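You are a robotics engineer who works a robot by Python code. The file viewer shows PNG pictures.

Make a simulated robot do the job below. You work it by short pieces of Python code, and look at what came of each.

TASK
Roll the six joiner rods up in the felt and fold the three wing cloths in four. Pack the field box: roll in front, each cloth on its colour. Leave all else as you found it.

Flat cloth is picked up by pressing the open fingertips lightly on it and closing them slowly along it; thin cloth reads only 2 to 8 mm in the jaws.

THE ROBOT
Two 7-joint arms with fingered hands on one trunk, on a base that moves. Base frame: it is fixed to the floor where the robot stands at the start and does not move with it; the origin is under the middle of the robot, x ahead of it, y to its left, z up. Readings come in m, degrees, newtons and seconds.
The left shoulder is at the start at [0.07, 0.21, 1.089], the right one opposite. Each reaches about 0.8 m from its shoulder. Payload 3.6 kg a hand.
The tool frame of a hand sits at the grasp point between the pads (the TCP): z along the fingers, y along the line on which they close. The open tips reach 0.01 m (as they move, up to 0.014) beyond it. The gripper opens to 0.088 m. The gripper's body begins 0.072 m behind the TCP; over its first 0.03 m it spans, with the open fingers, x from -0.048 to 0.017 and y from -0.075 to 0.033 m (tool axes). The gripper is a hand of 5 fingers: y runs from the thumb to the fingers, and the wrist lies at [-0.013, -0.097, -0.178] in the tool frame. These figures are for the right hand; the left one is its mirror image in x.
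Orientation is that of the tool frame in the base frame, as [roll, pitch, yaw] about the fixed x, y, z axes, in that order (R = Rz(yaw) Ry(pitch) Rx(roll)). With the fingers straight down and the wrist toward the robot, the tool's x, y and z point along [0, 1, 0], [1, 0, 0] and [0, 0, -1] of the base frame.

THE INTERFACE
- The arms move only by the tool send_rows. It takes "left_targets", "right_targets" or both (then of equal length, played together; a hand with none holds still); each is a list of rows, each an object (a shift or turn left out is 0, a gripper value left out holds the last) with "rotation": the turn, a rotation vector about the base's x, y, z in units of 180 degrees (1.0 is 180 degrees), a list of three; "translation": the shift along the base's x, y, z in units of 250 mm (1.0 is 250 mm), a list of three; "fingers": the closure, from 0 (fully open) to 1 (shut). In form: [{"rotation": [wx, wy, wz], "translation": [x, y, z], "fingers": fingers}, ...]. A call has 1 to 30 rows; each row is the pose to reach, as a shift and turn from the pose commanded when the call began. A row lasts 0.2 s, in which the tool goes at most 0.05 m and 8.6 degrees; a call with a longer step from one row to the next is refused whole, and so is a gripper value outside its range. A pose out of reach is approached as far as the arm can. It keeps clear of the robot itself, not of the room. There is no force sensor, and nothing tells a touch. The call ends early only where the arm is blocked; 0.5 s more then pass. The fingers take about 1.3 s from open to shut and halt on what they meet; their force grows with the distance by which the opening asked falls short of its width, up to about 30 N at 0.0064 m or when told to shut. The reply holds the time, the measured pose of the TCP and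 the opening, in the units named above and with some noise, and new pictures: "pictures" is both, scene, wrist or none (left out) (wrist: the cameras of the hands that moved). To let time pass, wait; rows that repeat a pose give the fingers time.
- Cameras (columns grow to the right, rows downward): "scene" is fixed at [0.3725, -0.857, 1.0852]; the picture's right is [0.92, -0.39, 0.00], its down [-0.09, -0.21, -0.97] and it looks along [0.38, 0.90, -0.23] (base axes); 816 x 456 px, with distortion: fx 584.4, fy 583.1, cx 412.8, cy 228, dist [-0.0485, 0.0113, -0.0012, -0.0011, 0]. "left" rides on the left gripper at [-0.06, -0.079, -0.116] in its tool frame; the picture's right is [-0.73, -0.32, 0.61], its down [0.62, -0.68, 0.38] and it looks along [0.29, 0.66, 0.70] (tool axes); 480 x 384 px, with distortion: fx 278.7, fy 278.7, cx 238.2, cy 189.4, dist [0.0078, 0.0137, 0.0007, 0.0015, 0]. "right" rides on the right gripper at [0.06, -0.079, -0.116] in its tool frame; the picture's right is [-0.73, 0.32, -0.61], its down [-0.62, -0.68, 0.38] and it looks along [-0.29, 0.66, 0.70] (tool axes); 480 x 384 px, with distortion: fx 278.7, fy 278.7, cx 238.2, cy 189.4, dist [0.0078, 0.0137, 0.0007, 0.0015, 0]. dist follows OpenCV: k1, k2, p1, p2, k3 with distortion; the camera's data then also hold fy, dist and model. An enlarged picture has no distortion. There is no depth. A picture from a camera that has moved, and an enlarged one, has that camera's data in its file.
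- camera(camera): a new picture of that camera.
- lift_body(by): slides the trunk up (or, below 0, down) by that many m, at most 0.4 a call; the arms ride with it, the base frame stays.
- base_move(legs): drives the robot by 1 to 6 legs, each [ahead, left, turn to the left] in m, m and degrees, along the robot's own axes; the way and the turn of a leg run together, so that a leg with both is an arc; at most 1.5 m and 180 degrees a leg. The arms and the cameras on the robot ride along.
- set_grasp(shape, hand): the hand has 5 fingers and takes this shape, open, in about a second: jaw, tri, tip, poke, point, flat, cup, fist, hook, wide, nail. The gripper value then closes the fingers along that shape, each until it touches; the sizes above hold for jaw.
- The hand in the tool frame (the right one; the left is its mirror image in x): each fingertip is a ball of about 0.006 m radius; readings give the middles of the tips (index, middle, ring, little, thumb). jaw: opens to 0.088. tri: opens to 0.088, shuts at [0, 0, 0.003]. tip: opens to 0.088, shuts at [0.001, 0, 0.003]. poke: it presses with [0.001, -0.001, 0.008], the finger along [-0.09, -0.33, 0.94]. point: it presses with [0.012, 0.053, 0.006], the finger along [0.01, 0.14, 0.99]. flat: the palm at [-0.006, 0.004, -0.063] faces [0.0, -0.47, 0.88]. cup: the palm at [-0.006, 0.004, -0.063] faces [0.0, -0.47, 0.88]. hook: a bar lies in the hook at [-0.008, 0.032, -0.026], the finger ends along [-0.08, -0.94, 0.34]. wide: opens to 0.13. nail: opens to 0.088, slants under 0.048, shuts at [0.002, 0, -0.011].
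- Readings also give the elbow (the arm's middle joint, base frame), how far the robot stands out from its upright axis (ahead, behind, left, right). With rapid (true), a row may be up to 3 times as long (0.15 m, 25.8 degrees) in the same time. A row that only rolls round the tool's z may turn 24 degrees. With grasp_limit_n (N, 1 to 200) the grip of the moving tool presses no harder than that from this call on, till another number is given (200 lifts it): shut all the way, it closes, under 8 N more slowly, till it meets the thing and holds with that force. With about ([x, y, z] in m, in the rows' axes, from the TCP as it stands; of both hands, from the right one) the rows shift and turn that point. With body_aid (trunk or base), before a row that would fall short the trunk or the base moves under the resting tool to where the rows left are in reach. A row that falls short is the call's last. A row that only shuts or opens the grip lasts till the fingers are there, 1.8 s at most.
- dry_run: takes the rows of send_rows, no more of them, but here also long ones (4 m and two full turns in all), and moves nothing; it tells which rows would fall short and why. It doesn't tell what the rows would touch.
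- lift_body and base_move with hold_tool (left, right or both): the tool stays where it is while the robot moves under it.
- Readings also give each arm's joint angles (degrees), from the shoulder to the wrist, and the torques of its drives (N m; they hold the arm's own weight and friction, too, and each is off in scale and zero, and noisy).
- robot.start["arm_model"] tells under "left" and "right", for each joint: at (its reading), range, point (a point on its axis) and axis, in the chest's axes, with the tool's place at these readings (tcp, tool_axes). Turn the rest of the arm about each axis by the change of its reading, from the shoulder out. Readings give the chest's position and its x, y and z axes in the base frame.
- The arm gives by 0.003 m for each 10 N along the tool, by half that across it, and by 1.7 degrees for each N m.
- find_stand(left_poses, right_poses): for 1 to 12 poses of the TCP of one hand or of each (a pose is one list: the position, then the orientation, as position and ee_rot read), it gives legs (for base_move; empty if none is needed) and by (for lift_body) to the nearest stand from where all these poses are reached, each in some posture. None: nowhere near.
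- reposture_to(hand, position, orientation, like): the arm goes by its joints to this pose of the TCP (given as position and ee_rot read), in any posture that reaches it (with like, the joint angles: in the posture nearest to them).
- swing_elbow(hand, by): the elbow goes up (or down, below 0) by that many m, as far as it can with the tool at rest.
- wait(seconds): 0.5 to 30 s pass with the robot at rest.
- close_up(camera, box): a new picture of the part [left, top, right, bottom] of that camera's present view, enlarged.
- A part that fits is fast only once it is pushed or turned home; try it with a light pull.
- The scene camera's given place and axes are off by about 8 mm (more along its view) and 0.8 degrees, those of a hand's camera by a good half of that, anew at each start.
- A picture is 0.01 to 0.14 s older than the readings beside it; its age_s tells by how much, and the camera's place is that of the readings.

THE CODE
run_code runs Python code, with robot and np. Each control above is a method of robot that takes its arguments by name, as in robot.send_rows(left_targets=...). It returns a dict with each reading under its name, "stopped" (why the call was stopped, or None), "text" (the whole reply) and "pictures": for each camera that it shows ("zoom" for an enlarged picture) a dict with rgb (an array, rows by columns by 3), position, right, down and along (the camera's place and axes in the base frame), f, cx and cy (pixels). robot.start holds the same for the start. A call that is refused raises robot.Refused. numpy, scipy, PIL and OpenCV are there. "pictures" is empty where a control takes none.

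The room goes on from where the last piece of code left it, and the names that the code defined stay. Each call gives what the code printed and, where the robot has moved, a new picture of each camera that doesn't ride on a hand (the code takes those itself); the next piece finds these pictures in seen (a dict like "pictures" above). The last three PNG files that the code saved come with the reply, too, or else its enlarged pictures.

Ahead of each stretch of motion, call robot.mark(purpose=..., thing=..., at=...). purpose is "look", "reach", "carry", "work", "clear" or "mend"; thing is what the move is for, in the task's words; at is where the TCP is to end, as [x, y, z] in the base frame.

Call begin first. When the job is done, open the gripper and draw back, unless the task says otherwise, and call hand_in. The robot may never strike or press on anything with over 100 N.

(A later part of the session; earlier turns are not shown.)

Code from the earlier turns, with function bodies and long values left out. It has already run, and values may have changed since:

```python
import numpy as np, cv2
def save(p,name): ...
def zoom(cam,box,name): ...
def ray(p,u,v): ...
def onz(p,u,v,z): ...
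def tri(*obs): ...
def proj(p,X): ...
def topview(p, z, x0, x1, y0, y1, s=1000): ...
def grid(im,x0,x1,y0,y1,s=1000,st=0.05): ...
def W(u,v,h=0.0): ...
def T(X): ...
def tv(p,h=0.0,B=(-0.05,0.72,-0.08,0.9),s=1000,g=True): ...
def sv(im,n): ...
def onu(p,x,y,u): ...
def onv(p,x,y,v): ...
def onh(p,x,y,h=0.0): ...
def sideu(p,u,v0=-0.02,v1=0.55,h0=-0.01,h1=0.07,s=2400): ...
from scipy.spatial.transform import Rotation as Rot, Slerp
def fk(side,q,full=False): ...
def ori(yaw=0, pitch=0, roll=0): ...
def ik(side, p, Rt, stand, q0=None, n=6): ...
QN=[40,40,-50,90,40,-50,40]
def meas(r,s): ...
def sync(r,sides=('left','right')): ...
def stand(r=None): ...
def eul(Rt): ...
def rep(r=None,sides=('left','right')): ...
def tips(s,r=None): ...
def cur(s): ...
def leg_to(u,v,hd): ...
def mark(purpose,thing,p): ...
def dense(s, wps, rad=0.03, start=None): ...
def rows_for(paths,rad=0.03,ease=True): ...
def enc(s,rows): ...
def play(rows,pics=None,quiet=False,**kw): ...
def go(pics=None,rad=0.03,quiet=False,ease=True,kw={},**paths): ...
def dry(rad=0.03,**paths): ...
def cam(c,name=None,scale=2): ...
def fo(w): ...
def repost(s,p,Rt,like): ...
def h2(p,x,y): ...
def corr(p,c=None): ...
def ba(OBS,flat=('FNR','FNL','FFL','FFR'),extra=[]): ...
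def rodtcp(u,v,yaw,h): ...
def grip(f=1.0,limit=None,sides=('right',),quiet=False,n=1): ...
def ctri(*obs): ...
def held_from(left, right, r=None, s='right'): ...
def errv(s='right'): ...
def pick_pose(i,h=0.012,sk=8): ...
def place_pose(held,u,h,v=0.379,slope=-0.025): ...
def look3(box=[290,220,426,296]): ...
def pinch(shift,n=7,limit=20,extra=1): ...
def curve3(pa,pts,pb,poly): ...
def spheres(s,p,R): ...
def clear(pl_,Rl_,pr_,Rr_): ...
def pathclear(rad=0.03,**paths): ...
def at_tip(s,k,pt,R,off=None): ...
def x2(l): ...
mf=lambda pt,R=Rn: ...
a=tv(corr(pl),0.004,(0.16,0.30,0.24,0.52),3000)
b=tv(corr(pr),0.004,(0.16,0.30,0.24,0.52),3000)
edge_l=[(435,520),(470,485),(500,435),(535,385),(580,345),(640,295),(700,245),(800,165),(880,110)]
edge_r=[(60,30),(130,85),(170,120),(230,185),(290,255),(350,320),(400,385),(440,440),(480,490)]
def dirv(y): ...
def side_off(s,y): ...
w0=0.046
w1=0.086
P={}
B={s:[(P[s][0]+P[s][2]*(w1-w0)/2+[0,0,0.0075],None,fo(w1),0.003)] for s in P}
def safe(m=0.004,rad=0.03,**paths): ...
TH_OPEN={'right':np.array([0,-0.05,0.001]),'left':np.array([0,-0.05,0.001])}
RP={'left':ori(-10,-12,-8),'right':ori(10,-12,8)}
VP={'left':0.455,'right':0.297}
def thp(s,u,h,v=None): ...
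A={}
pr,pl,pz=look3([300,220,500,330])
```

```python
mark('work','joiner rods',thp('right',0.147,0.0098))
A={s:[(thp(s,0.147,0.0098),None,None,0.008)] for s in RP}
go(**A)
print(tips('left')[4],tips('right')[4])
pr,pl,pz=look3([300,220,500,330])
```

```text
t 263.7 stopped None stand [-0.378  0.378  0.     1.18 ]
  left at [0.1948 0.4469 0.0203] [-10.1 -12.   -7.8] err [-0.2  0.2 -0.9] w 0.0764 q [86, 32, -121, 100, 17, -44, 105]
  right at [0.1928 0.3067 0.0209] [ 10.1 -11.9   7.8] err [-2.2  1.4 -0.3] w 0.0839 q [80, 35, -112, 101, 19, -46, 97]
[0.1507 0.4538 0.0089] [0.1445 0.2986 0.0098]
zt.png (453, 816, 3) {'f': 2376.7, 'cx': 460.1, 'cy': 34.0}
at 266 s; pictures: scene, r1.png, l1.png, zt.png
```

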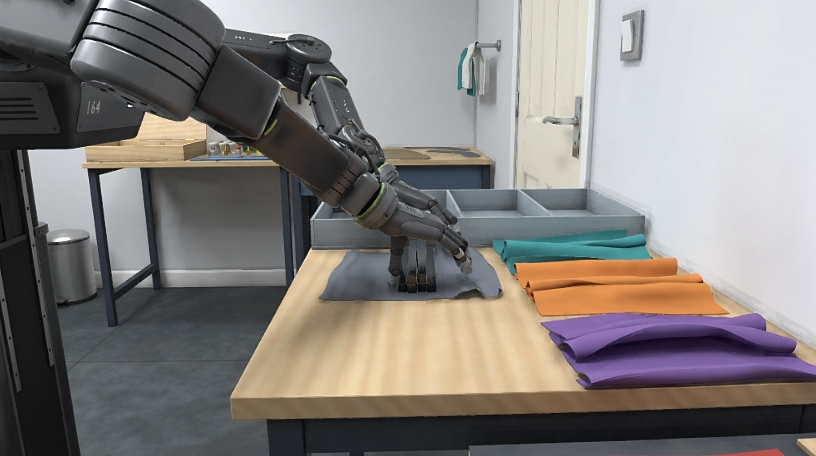

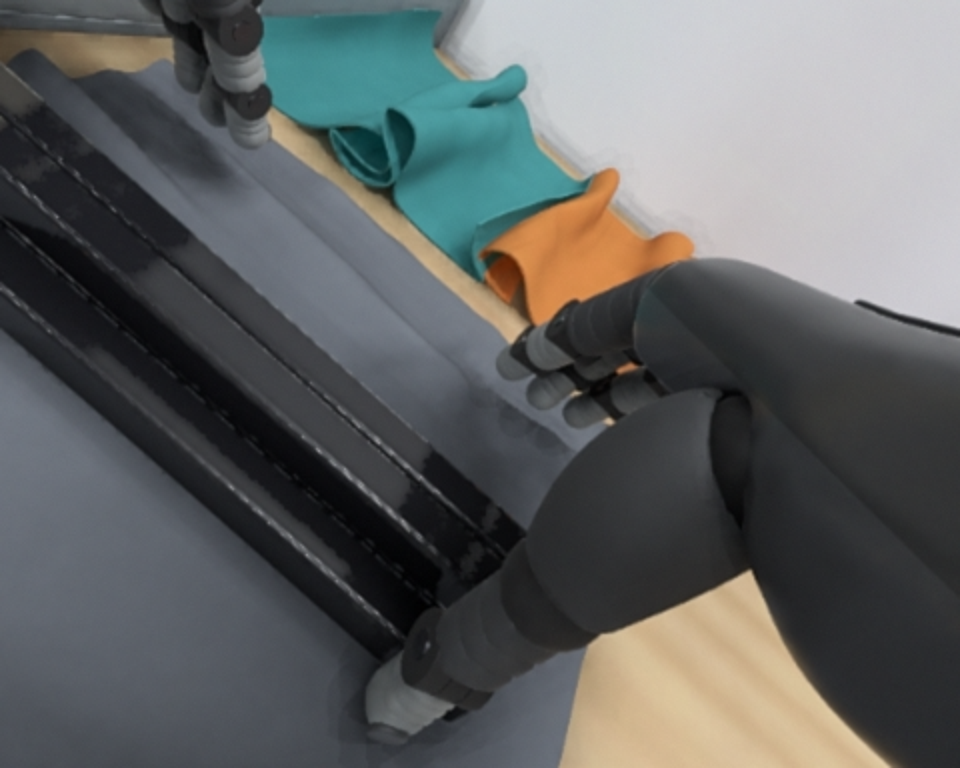

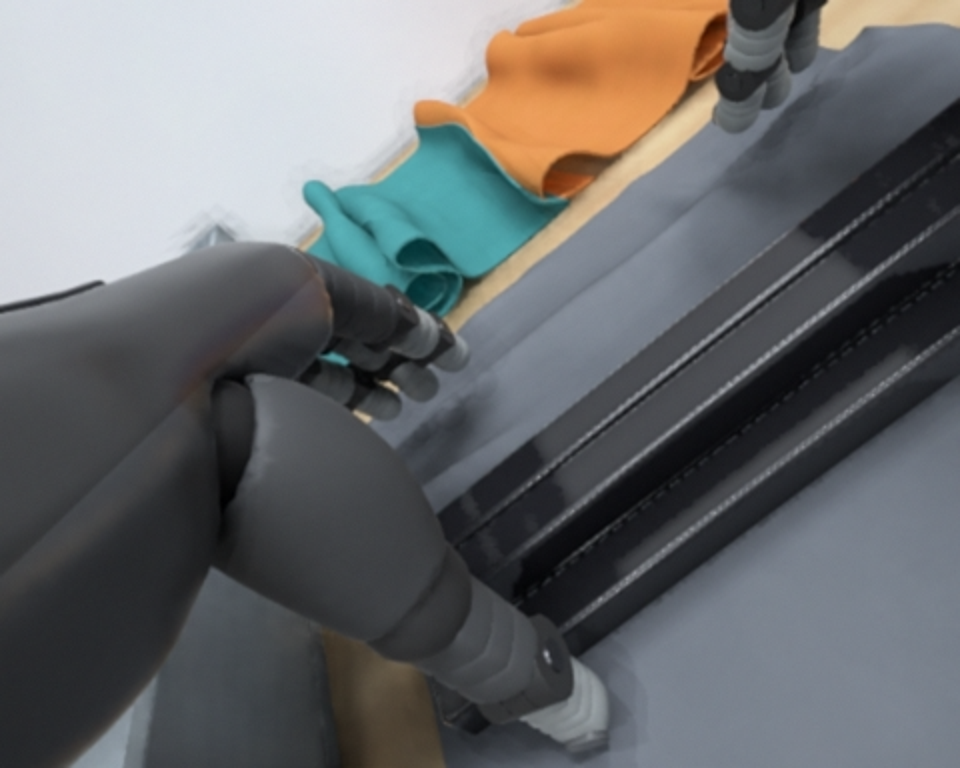

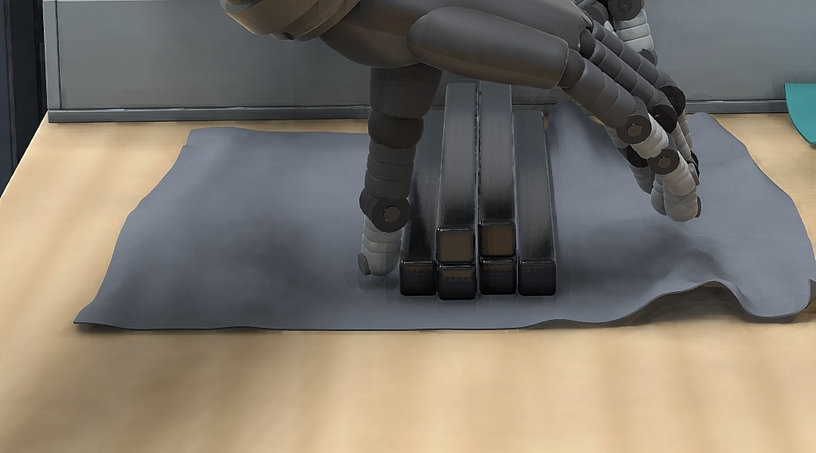

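```python
z=zoom('scene',[305,230,525,330],'zt.png'); z['cam']='scene'
for nm,(x,y),h in [('nr corner',(74,322),0.004),('nl corner',(191,130),0.004),('n mid',(125,222),0.002),('rod1 r',(400,295),0.002),('top l',(447,83),0.026),('rod4 r',(556,294),0.002),('rod4 l',(542,112),0.014),('fl corner',(705,114),0.006),('f mid',(790,195),0.003)]:
    print(nm,onh(corr(pz),x,y,h).round(3))
sv(tv(corr(z),0.003,(0.0,0.33,0.22,0.53),2500),'t1.png')
```

```text
zt.png (453, 816, 3) {'f': 2159.1, 'cx': 399.4, 'cy': 32.8}
nr corner [0.045 0.253 0.004]
nl corner [0.062 0.487 0.004]
n mid [0.048 0.366 0.002]
rod1 r [0.15  0.281 0.002]
top l [0.169 0.476 0.026]
rod4 r [0.202 0.28  0.002]
rod4 l [0.208 0.473 0.014]
fl corner [0.279 0.497 0.006]
f mid [0.298 0.388 0.003]
at 268 s; pictures: zt.png, t1.png
```

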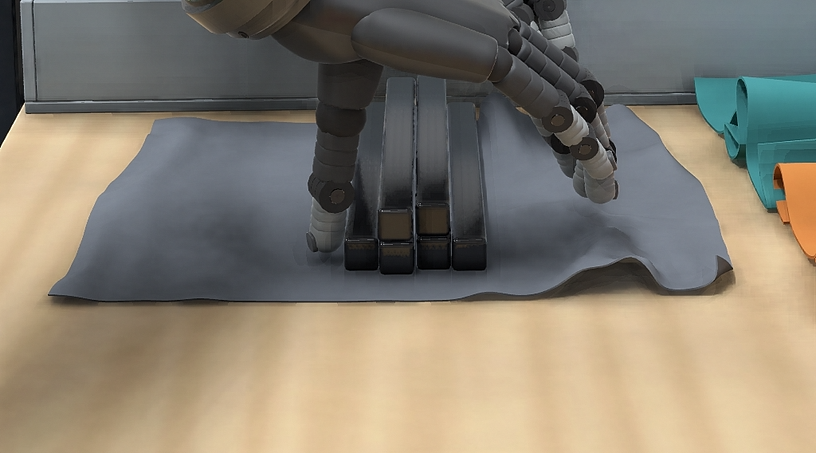

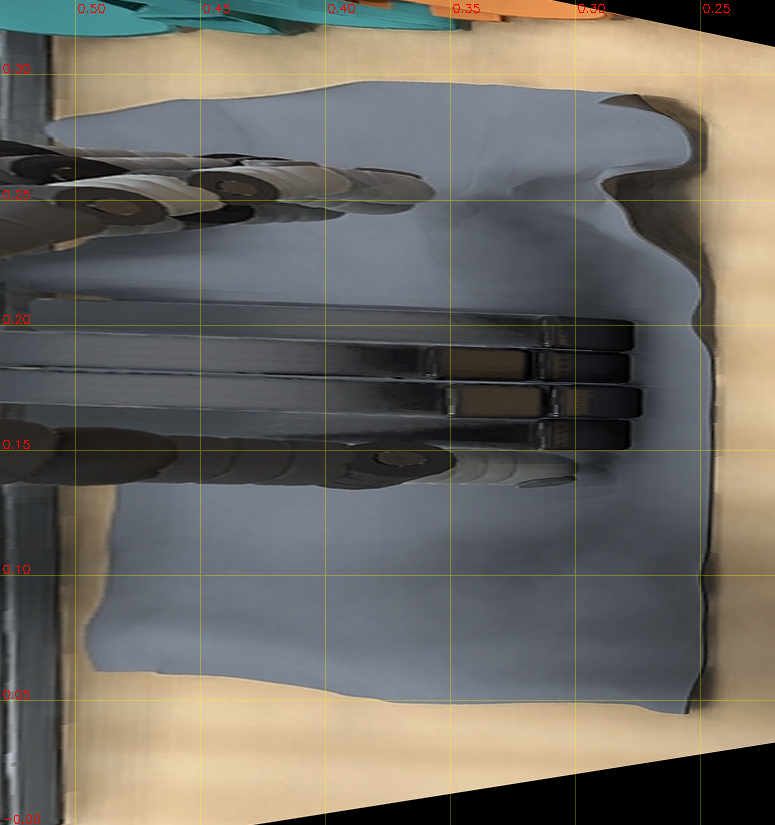

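```python
RP={'left':ori(-10,-22,-8),'right':ori(10,-22,8)}
U0={'left':0.100,'right':0.088}; U1={'left':0.020,'right':0.021}
A={s:[(thp(s,0.135,0.020),RP[s],None,0.02),(thp(s,U0[s],0.020),None,None,0.025),(thp(s,U0[s],0.0058),None,None,0.01)] for s in RP}
safe(rad=0.008,**A)
mark('work','felt',thp('right',0.021,0.006))
go(rad=0.008,**A)
print(tips('left'),tips('right'))
A={s:[(thp(s,U1[s],0.0058),None,None,0.008)] for s in RP}
go(**A)
pr,pl,pz=look3([265,230,485,330])
```

```text
clear 0.04
t 270.0 stopped None stand [-0.378  0.378  0.     1.18 ]
  left at [0.1462 0.4467 0.0271] [-10. -22.  -8.] err [ 0.8 -0.4  1.7] w 0.0847 q [80, 38, -119, 114, -4, -57, 114]
  right at [0.1311 0.3053 0.025 ] [ 10.  -21.8   8.3] err [-2.2  0.5 -0.4] w 0.0808 q [72, 42, -111, 117, -5, -58, 107]
[[0.1908 0.4328 0.0447]
 [0.1945 0.4468 0.0416]
 [0.1977 0.4612 0.0436]
 [0.1925 0.4776 0.0551]
 [0.101  0.4549 0.0071]] [[0.1753 0.3184 0.0423]
 [0.1797 0.3063 0.04  ]
 [0.1819 0.2901 0.0412]
 [0.1777 0.2738 0.053 ]
 [0.0854 0.2978 0.0057]]
t 273.1 stopped None stand [-0.378  0.378  0.     1.18 ]
  left at [0.0654 0.4467 0.0258] [-10. -22.  -8.] err [ 0.1 -0.4  0.4] w 0.0828 q [76, 42, -121, 128, -11, -70, 114]
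  right at [0.0658 0.3053 0.0254] [ 10.  -21.8   8.3] err [-0.5  0.4 -0. ] w 0.0808 q [68, 45, -113, 128, -11, -68, 108]
zt.png (453, 816, 3) {'f': 2159.1, 'cx': 548.1, 'cy': 32.6}
at 275 s; pictures: scene, r1.png, l1.png, zt.png
```

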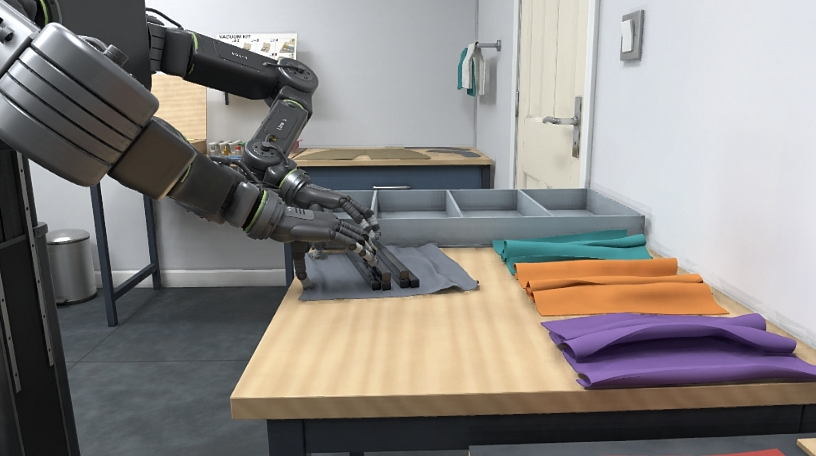

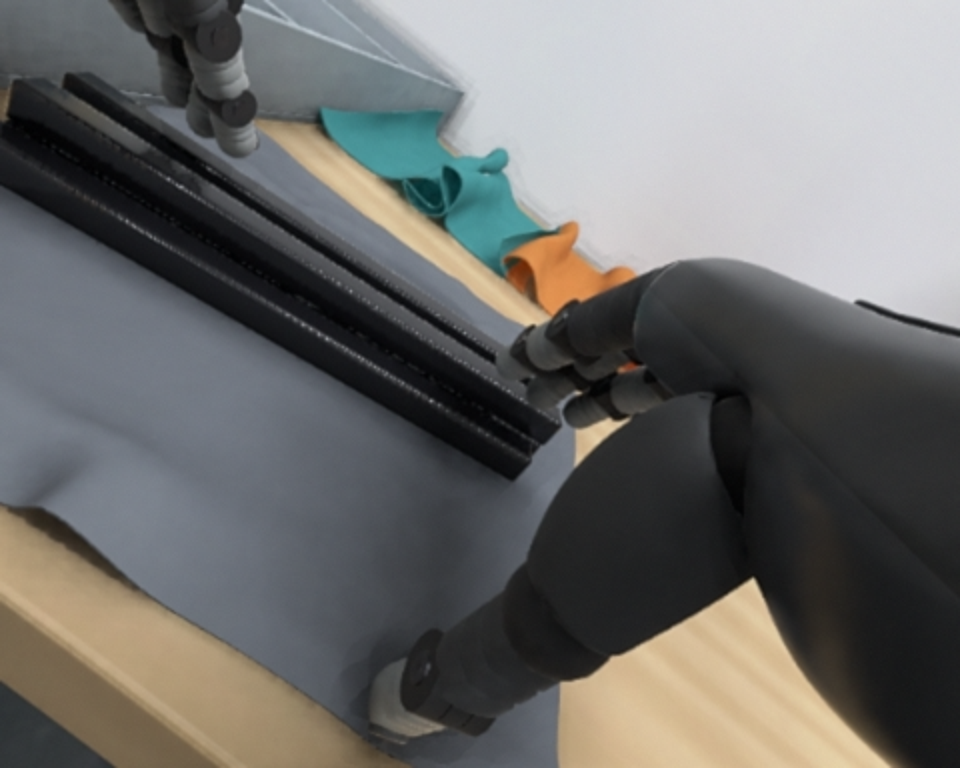

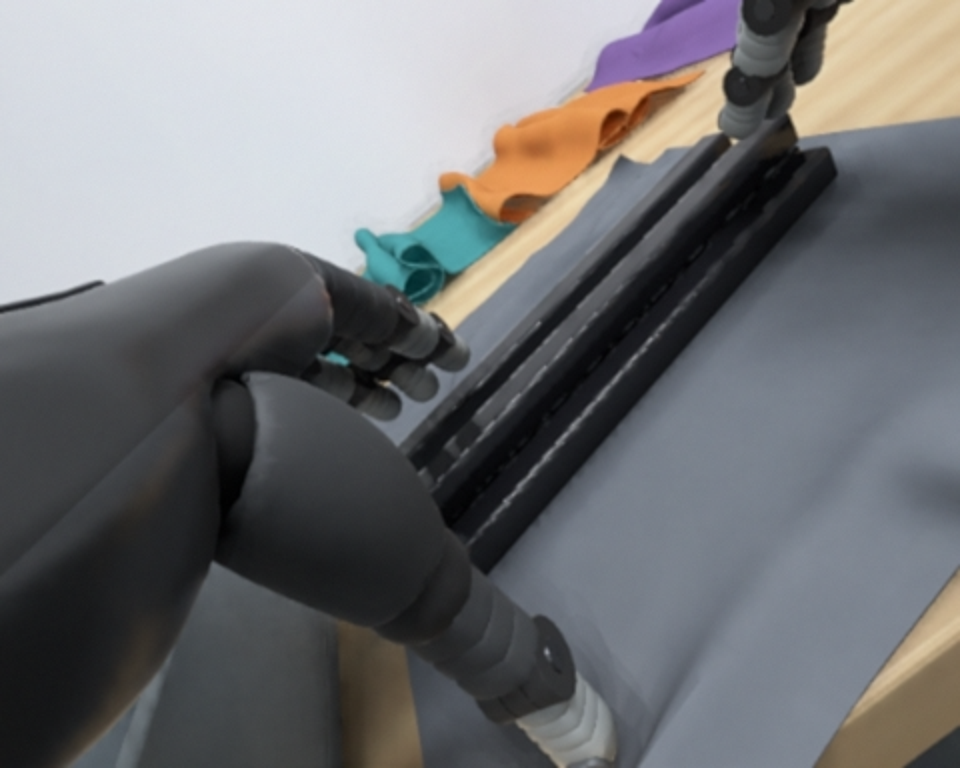

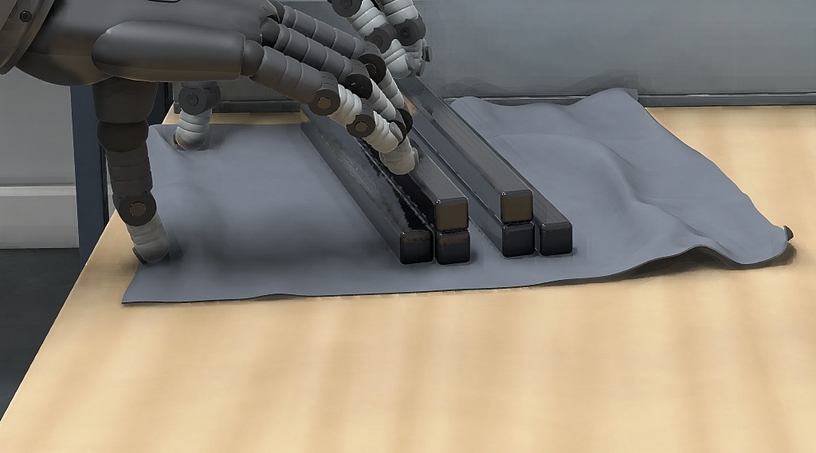

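```python
for nm,(x,y),h in [('nr corner',(122,303),0.003),('nl corner',(148,126),0.003),('rod1 r',(400,263),0.002),('rod1 l',(302,122),0.014),('rod2 r',(468,263),0.002),('rod3 r',(503,256),0.002),('rod4 r',(572,252),0.002),('fl corner',(630,92),0.01),('fr corner',(792,236),0.01)]:
    print(nm,onh(corr(pz),x,y,h).round(3))
print(tips('left')[4],tips('right')[4])
a=tv(corr(pr),0.003,(-0.05,0.2,0.22,0.53),2000); b=tv(corr(pl),0.003,(-0.05,0.2,0.22,0.53),2000)
sv(np.hstack([b,a]),'t1.png')
```

```text
nr corner [0.02  0.247 0.003]
nl corner [-0.008  0.482  0.003]
rod1 r [0.115 0.29  0.002]
rod1 l [0.065 0.446 0.014]
rod2 r [0.14  0.289 0.002]
rod3 r [0.154 0.296 0.002]
rod4 r [0.18  0.3   0.002]
fl corner [0.214 0.509 0.01 ]
fr corner [0.262 0.292 0.01 ]
[0.0203 0.4549 0.0058] [0.0213 0.2976 0.0057]
at 275 s; pictures: t1.png
```

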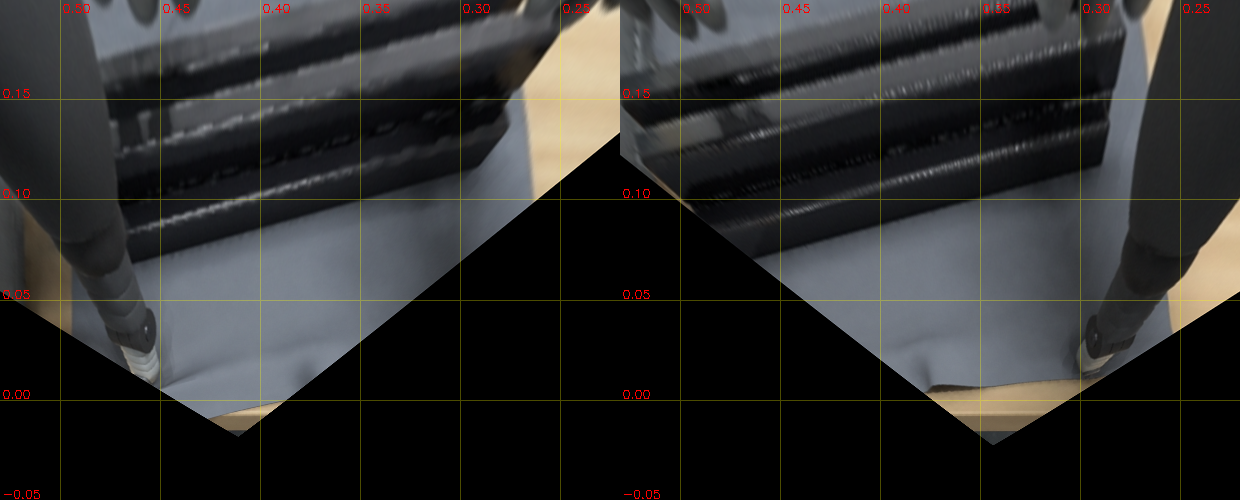

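```python
Rd=ori(8,8,3); off=np.array([-0.002,0.036,0.004])
fp=lambda u,h,v=0.300: at_tip('right',0,(u,v,h),Rd,off)
path=[((0.060,0.300,0.042),ori(9,-8,6),fo(0.07),0.02),(fp(0.084,0.022),Rd,fo(0.06),0.02),(fp(0.084,0.0042),None,None,0.01)]
safe(rad=0.01,right=path); dry(0.01,right=path+[(fp(0.042,0.0042),None,None,0.008)])
mark('work','felt',fp(0.042,0.0042))
go(rad=0.01,right=path); print(tips('right'))
go(right=[(fp(0.043,0.0042,0.296),None,None,0.007)])
pr,pl,pz=look3([265,230,485,330])
```

```text
clear 0.044
12 rows: every row is in reach
right fingertips at the last pose, as now bent (base frame): [[0.568, -0.092, 0.825], [0.565, -0.106, 0.824], [0.562, -0.12, 0.826], [0.559, -0.134, 0.842], [0.472, -0.074, 0.84]]
t 279.4 stopped None stand [-0.378  0.378  0.     1.18 ]
  right at [0.0478 0.2967 0.0143] [7.9 7.8 3. ] err [-1.2 -0.2  1. ] w 0.0612 q [80, 40, -110, 122, 37, -67, 92]
[[0.0818 0.3067 0.0064]
 [0.0829 0.2917 0.0064]
 [0.0867 0.2785 0.0083]
 [0.0902 0.266  0.0183]
 [0.0124 0.2914 0.0164]]
t 281.3 stopped None stand [-0.378  0.378  0.     1.179]
  right at [0.0079 0.294  0.0132] [8.  7.6 3.2] err [-0.2  1.2 -0.1] w 0.0616 q [78, 41, -112, 130, 32, -72, 97]
zt.png (453, 816, 3) {'f': 2159.1, 'cx': 548.1, 'cy': 32.6}
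at 281 s; pictures: scene, r1.png, l1.png, zt.png
```

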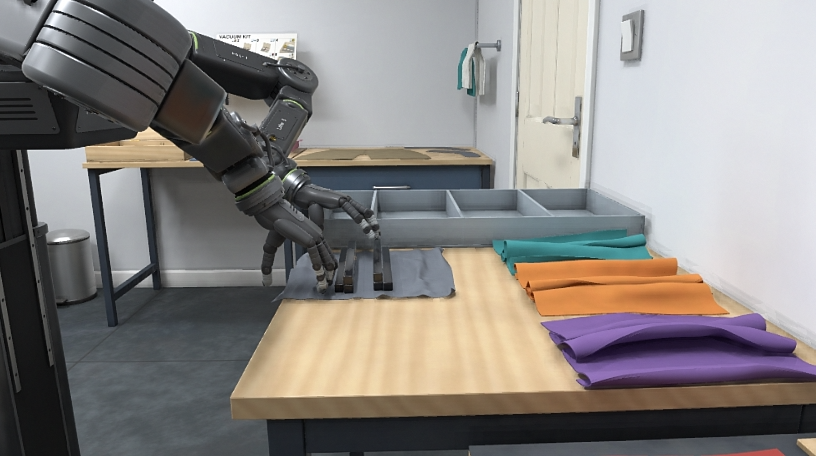

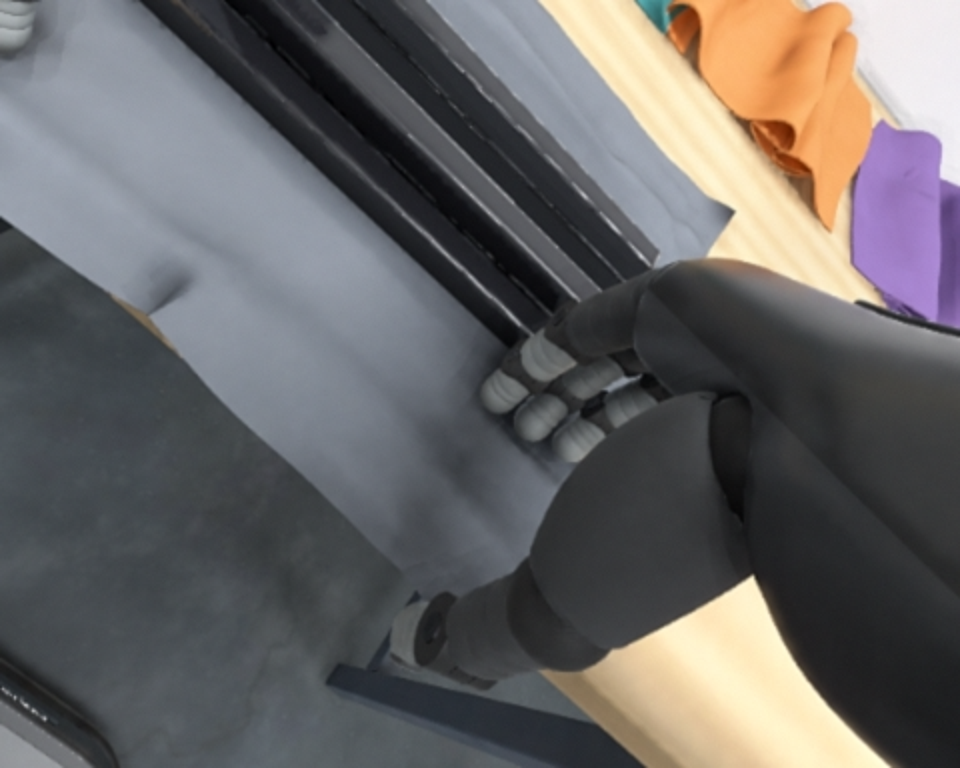

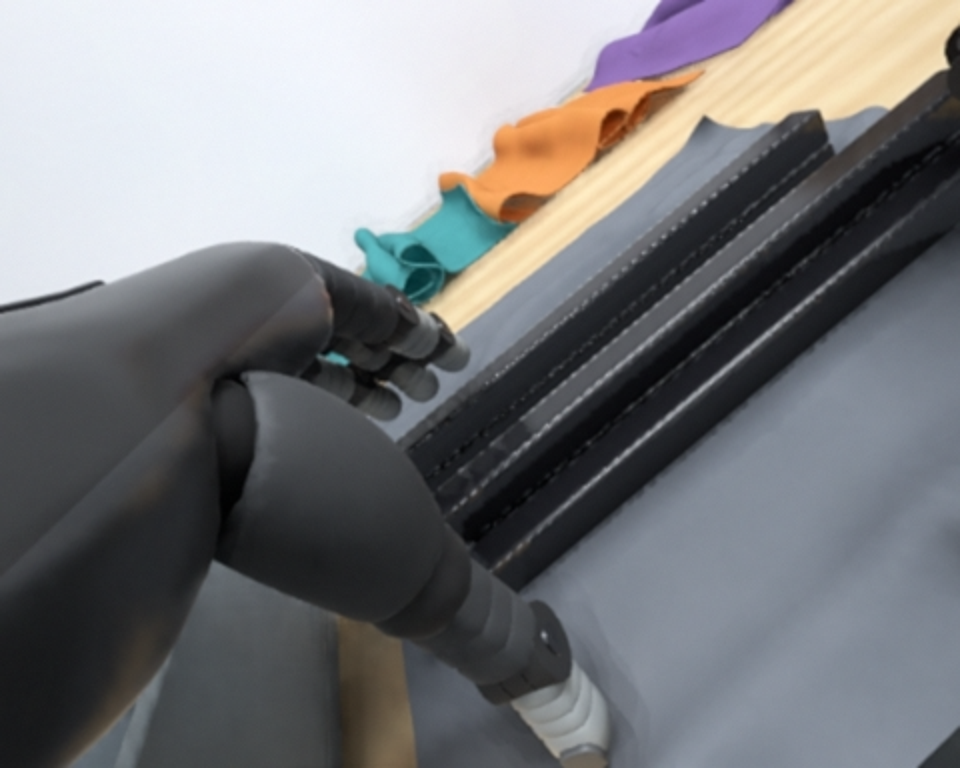

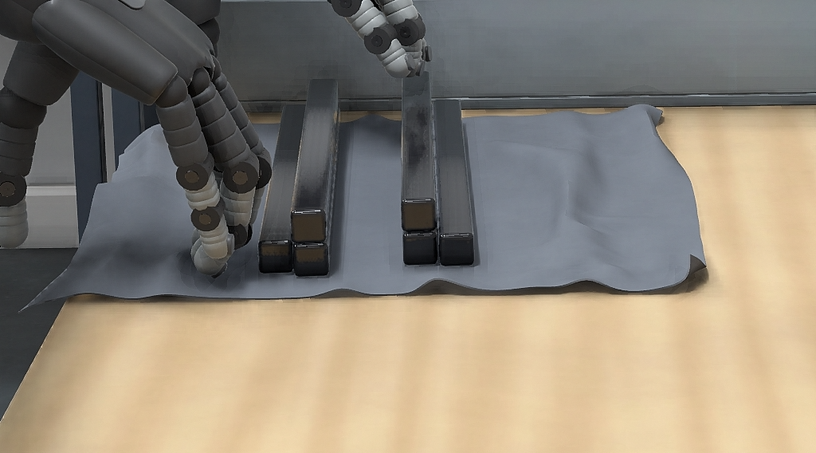

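```python
for nm,(x,y),h in [('nr corner',(20,312),0.0),('rod1 r',(259,272),0.002),('rod1 l',(284,102),0.014),('rod2 r',(328,274),0.002),('rod2 l',(339,78),0.026),('rod3 r',(402,264),0.002),('rod3 l',(402,73),0.026),('rod4 r',(474,264),0.002),('rod4 l',(461,99),0.014),('fl corner',(663,116),0.004),('fr corner',(706,272),0.006),('f mid',(690,180),0.002)]:
    print(nm,onh(corr(pz),x,y,h).round(3))
```

```text
nr corner [-0.016  0.248  0.   ]
rod1 r [0.064 0.281 0.002]
rod1 l [0.054 0.481 0.014]
rod2 r [0.089 0.278 0.002]
rod2 l [0.08  0.477 0.026]
rod3 r [0.116 0.289 0.002]
rod3 l [0.108 0.486 0.026]
rod4 r [0.143 0.288 0.002]
rod4 l [0.135 0.484 0.014]
fl corner [0.228 0.487 0.004]
fr corner [0.227 0.264 0.006]
f mid [0.232 0.392 0.002]
at 281 s; pictures: none, as the robot has not moved
```

```python
Rd2=ori(2,0,2)
fp2=lambda u,h,v=0.305: at_tip('right',0,(u,v,h),Rd2,off)
Lp=[(thp('left',0.022,0.013),None,None,0.01),(thp('left',0.045,0.0115),None,None,0.012),(thp('left',0.082,0.0108),None,None,0.007)]
Rp=[(fp(0.042,0.013,0.297),None,None,0.01),(fp2(0.050,0.0115),Rd2,None,0.012),(fp2(0.082,0.0108),None,None,0.007)]
safe(rad=0.005,left=Lp,right=Rp)
mark('work','joiner rods',fp2(0.082,0.0108))
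go(rad=0.005,left=Lp,right=Rp)
print(tips('left')[4],tips('right')[:3])
pz=zoom('scene',[265,230,485,330],'zt.png'); pz['cam']='scene'
for y,pt in ((80,0),(70,0),(90,0)):
    for s,sg,v in (('left',-1,0.45),('right',1,0.30)):
        for u,h,pv in ((0.22,0.01,0),(0.075,0.02,-30)):
            R=Rot.from_euler('y',pv,degrees=True).as_matrix()@ori(sg*y,0,0)
            print(y,s,u,ik(s,np.array([u,v,h]),R,stand(),QN))
```

```text
clear 0.019
t 283.7 stopped None stand [-0.378  0.378  0.     1.179]
  left at [0.1258 0.4464 0.0299] [-10.  -22.3  -8. ] err [-1.5 -0.7 -0.5] w 0.0784 q [80, 40, -120, 118, -5, -60, 114]
  right at [0.0433 0.3075 0.0148] [2.1 0.2 1.8] err [-2.6  1.9 -0.1] w 0.0617 q [82, 34, -117, 126, 26, -75, 109]
[0.0809 0.4533 0.0104] [[0.0789 0.314  0.0114]
 [0.0798 0.3    0.0111]
 [0.0806 0.2854 0.0141]]
zt.png (453, 816, 3) {'f': 2159.1, 'cx': 548.1, 'cy': 32.6}
80 left 0.22 (array([ 67.,  23., -80.,  56., 104., -56., -59.]), np.float64(0.0), np.float64(0.0))
80 left 0.075 (array([ 39.,  49., -69., 120.,  36., -41., -17.]), np.float64(0.0), np.float64(0.0))
80 right 0.22 (array([ 67.,  24., -80.,  57., 104., -56., -60.]), np.float64(0.0), np.float64(0.0))
80 right 0.075 (array([ 39.,  50., -68., 120.,  37., -40., -18.]), np.float64(0.0), np.float64(0.0))
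70 left 0.22 (array([ 66.,  26., -79.,  64.,  95., -51., -43.]), np.float64(0.0), np.float64(0.0))
70 left 0.075 (array([ 33.,  48., -65., 122.,  25., -42.,  -4.]), np.float64(0.0), np.float64(0.0))
70 right 0.22 (array([ 65.,  27., -78.,  64.,  95., -51., -44.]), np.float64(0.0), np.float64(0.0))
70 right 0.075 (array([ 33.,  49., -64., 122.,  26., -41.,  -5.]), np.float64(0.0), np.float64(0.0))
90 left 0.22 (array([ 70.,  19., -83.,  47., 112., -63., -74.]), np.float64(0.0), np.float64(0.0))
90 left 0.075 (array([ 46.,  49., -73., 118.,  47., -42., -30.]), np.float64(0.0), np.float64(0.0))
90 right 0.22 (array([ 70.,  20., -83.,  48., 112., -63., -74.]), np.float64(0.0), np.float64(0.0))
90 right 0.075 (array([ 45.,  50., -72., 118.,  48., -42., -31.]), np.float64(0.0), np.float64(0.0))
at 284 s; pictures: scene, zt.png
```

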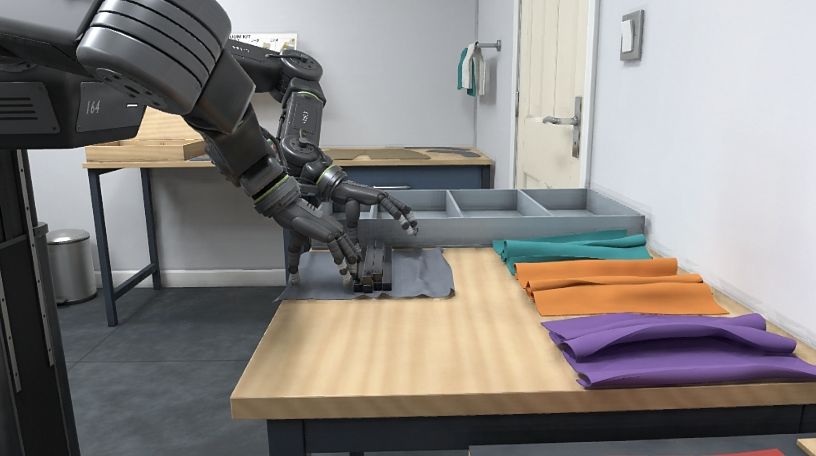

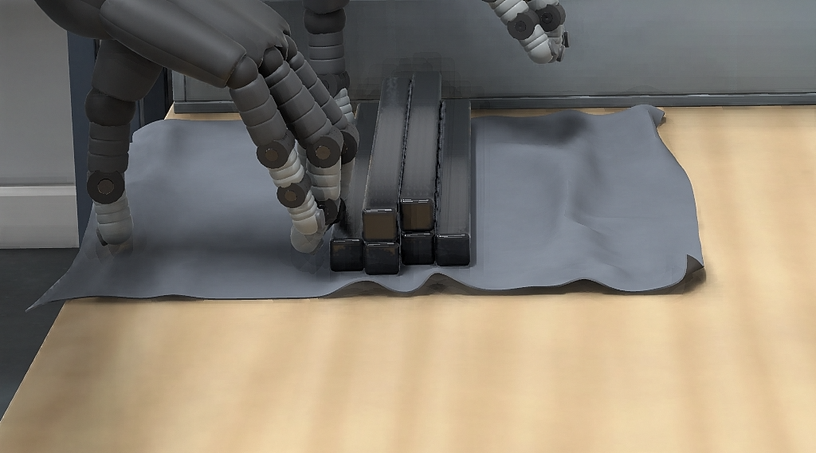

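```python
w0=0.046
RS={'left':ori(-86,-2,0),'right':ori(86,-2,0)}
Lp=[((0.120,0.447,0.070),ori(-14,-18,-7),fo(0.075),0.03),((0.17,0.452,0.075),ori(-50,-8,-3),fo(0.06),0.04),((0.213,0.448,0.045),RS['left'],fo(w0),0.03)]
Rp=[((0.044,0.303,0.055),ori(8,0,2),fo(0.058),0.03),((0.13,0.295,0.075),ori(48,-1,1),fo(0.05),0.04),((0.213,0.298,0.045),RS['right'],fo(w0),0.03)]
safe(rad=0.025,left=Lp,right=Rp); dry(0.025,left=Lp,right=Rp)
mark('reach','far flap of the felt',(0.213,0.298,0.008))
go(rad=0.025,left=Lp,right=Rp)
pr,pl,pz=look3([290,220,490,320])
```

```text
clear 0.026
13 rows: every row is in reach
left fingertips at the last pose, as now bent (base frame): [[0.747, -0.068, 0.866], [0.761, -0.074, 0.865], [0.774, -0.079, 0.868], [0.788, -0.08, 0.884], [0.781, 0.02, 0.862]]
right fingertips at the last pose, as now bent (base frame): [[0.723, -0.126, 0.864], [0.735, -0.133, 0.864], [0.748, -0.139, 0.867], [0.76, -0.143, 0.878], [0.696, -0.193, 0.861]]
t 290.1 stopped None stand [-0.378  0.378  0.     1.18 ]
  left at [0.2135 0.4465 0.0445] [-86.2  -2.    0.1] err [ 0.5 -1.5 -0.5] w 0.0464 q [98, 17, -139, 62, -6, 42, 90]
  right at [0.2129 0.2982 0.0447] [86.  -2.2  0.1] err [-0.1  0.2 -0.3] w 0.0459 q [80, 27, -100, 63, 126, -52, -67]
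zt.png (453, 816, 3) {'f': 2377.6, 'cx': 500.9, 'cy': 54.4}
at 290 s; pictures: scene, r1.png, l1.png, zt.png
```

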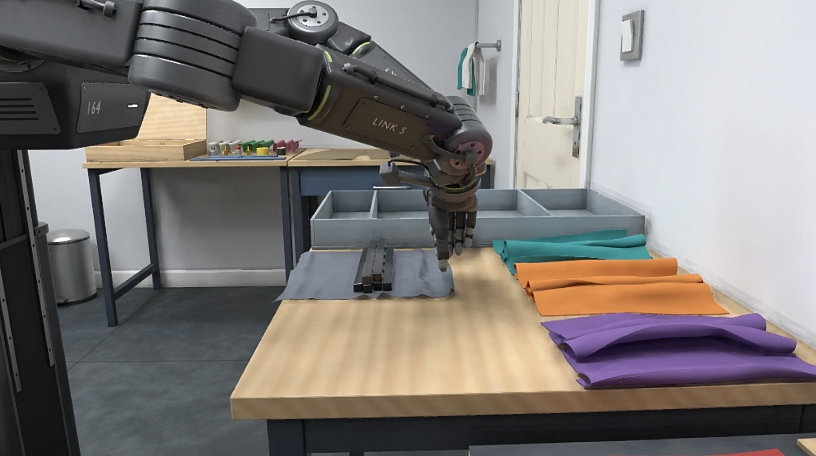

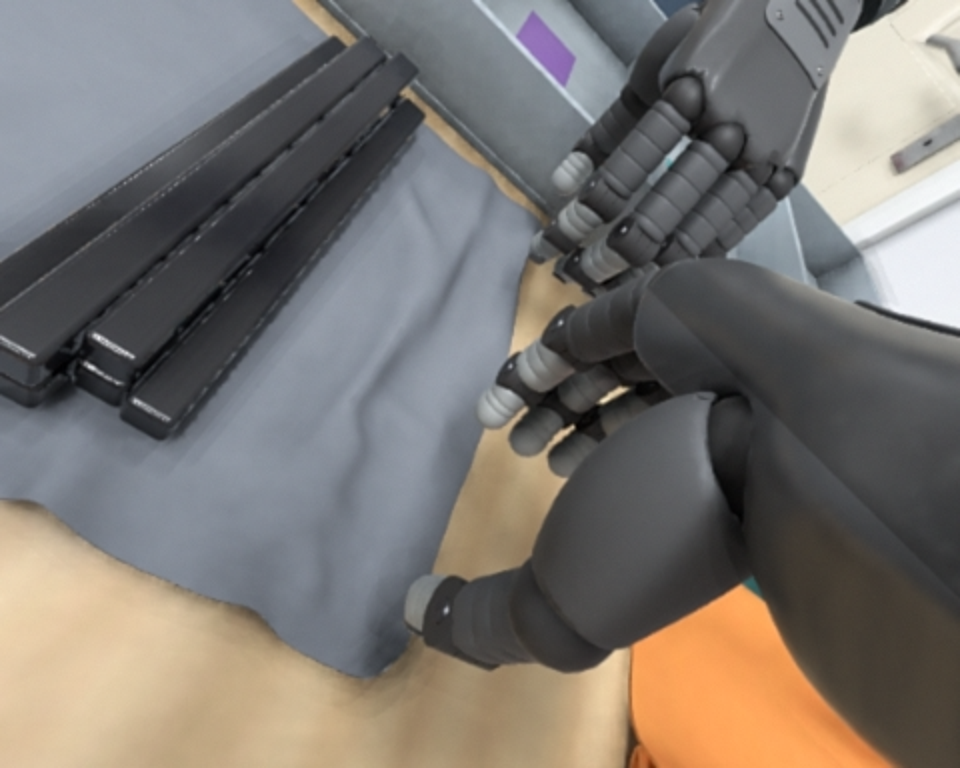

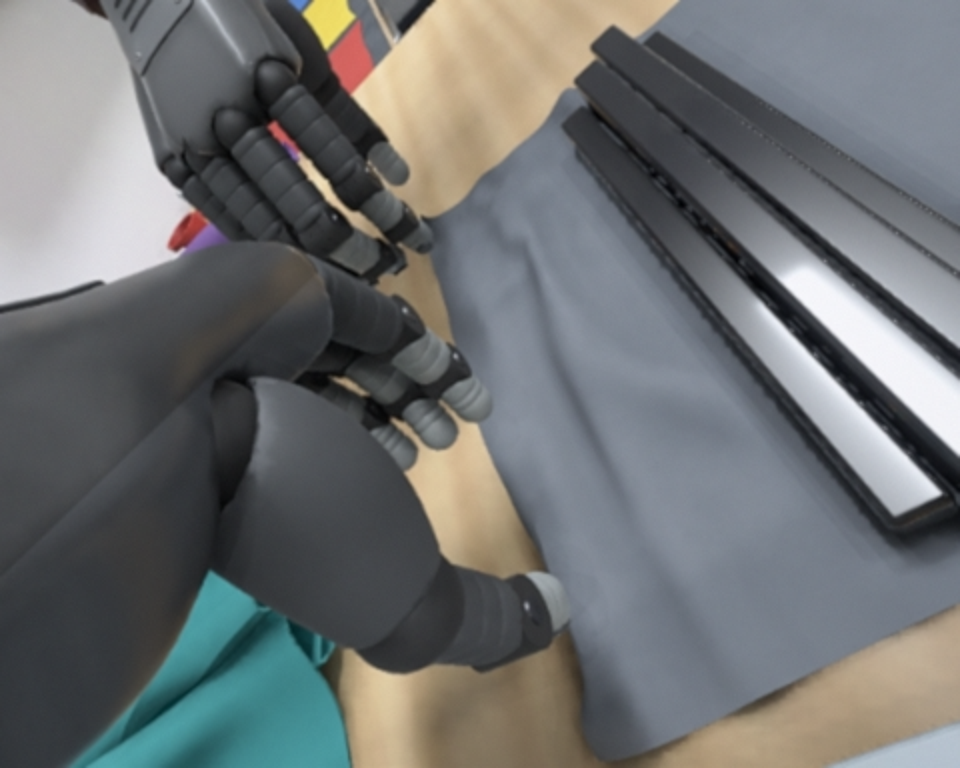

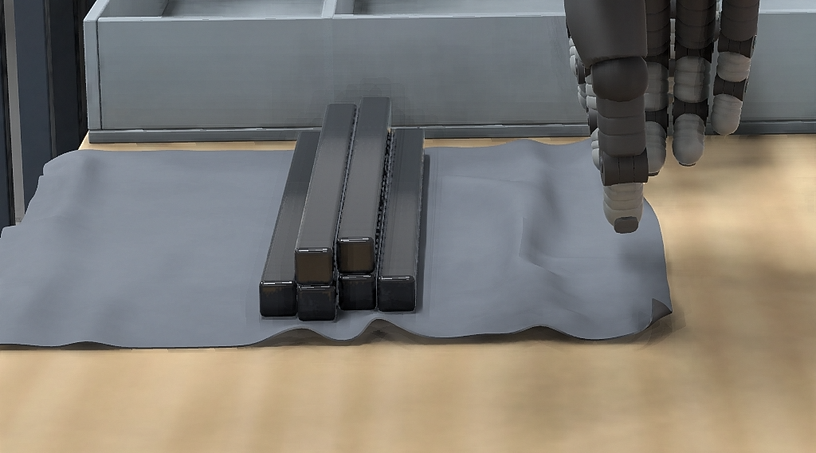

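```python
a=tv(corr(pl),0.002,(0.10,0.26,0.23,0.52),3000); b=tv(corr(pr),0.002,(0.10,0.26,0.23,0.52),3000)
sv(np.vstack([a,b]),'t1.png')
print(tips('left'),tips('right'))
print(robot.start['arm_model']['left'])
```

```text
[[0.2104 0.4165 0.0426]
 [0.2242 0.4182 0.0432]
 [0.2385 0.4196 0.0456]
 [0.2518 0.4184 0.0557]
 [0.2113 0.4753 0.0416]] [[0.2099 0.3278 0.043 ]
 [0.2242 0.3263 0.0423]
 [0.2375 0.3266 0.0459]
 [0.2507 0.3262 0.056 ]
 [0.2107 0.2692 0.0419]]
{'at': [111.73, 33.72, -92.72, 98.55, 75.54, -80.93, 66.29], 'range': [[-66.0, 170.0], [-23.0, 147.0], [-147.0, 147.0], [2.0, 144.0], [-164.0, 164.0], [-81.0, 81.0], [-172.0, 172.0]], 'point': [[0.0672, 0.1433, 0.0002], [0.0672, 0.2113, 0.0001], [0.1383, 0.2624, 0.0286], [0.3195, 0.3574, 0.0998], [0.3824, 0.2856, 0.1202], [0.4639, 0.1065, 0.143], [0.4972, 0.1065, 0.0993]], 'axis': [[0.0, -1.0, 0.0009], [-0.3726, 0.0008, 0.928], [-0.7719, -0.5553, -0.3094], [0.3477, 0.0387, -0.9368], [-0.4115, 0.9041, -0.1154], [-0.729, -0.4025, -0.5537], [-0.6051, 0.0007, 0.7962]], 'slides': [False, False, False, False, False, False, False], 'tcp': [0.5615, 0.0938, -0.0344], 'tool_axes': [[0.0001, 1.0, -0.0008], [1.0, -0.0001, 0.0041], [0.0041, -0.0008, -1.0]]}
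at 290 s; pictures: t1.png
```

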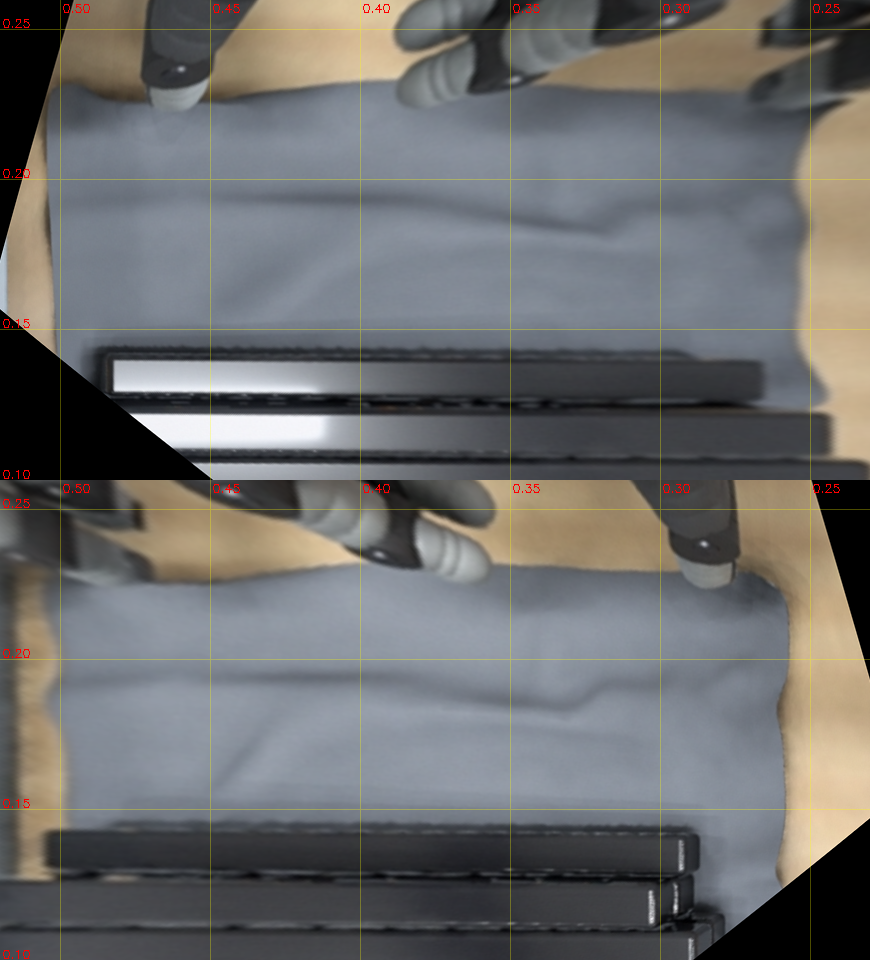

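```python
A={'left':[((0.211,0.455,0.02),None,None,0.02),((0.211,0.455,0.007),None,None,0.008)],'right':[((0.214,0.301,0.02),None,None,0.02),((0.214,0.301,0.007),None,None,0.008)]}
print(clear(np.array((0.212,0.435,0.007)),RS['left'],np.array((0.215,0.321,0.007)),RS['right']))
go(rad=0.005,**A)
print(tips('left'),tips('right'))
pinch({'left':dirv(-86)*0.019,'right':dirv(86)*0.019},n=10,limit=15)
print(tips('left'),tips('right'))
pr,pl,pz=look3([330,220,490,320])
```

```text
(np.float64(0.022), (np.int64(6), np.int64(6)))
t 291.4 stopped None stand [-0.378  0.378  0.     1.181]
  left at [0.2112 0.4545 0.0098] [-86.2  -1.7   0.1] err [ 0.2 -0.5  2.8] w 0.0464 q [90, 18, -132, 58, -16, 42, 92]
  right at [0.2123 0.3029 0.0097] [85.9 -2.  -0.1] err [-1.7  1.9  2.7] w 0.0459 q [76, 25, -99, 58, 126, -51, -71]
[[0.2081 0.4245 0.0078]
 [0.2219 0.4262 0.0084]
 [0.2361 0.4275 0.0108]
 [0.2494 0.4263 0.0209]
 [0.2102 0.4847 0.0071]] [[0.2094 0.3326 0.0079]
 [0.2236 0.331  0.0072]
 [0.237  0.3313 0.0109]
 [0.2501 0.3309 0.021 ]
 [0.2111 0.2733 0.0061]]
t 294.0 stopped None stand [-0.378  0.378  0.     1.181]
  left at [0.2126 0.4357 0.0077] [-86.   -2.3   0. ] err [ 0.3 -0.3  0.7] w 0.009 q [88, 17, -129, 57, -19, 42, 94]
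  right at [0.2138 0.3202 0.0081] [85.8 -2.2  0. ] err [-1.5  0.2  1.1] w 0.007 q [75, 22, -99, 56, 125, -50, -70]
[[0.2085 0.4262 0.0053]
 [0.222  0.4275 0.0059]
 [0.2359 0.4318 0.0081]
 [0.249  0.4312 0.0185]
 [0.2112 0.4383 0.0074]] [[0.2094 0.3295 0.005 ]
 [0.2239 0.3258 0.007 ]
 [0.2368 0.3234 0.0079]
 [0.2491 0.323  0.0179]
 [0.2128 0.3184 0.0081]]
zt.png (453, 816, 3) {'f': 2630.0, 'cx': 420.3, 'cy': 36.2}
at 294 s; pictures: scene, r1.png, l1.png, zt.png
```

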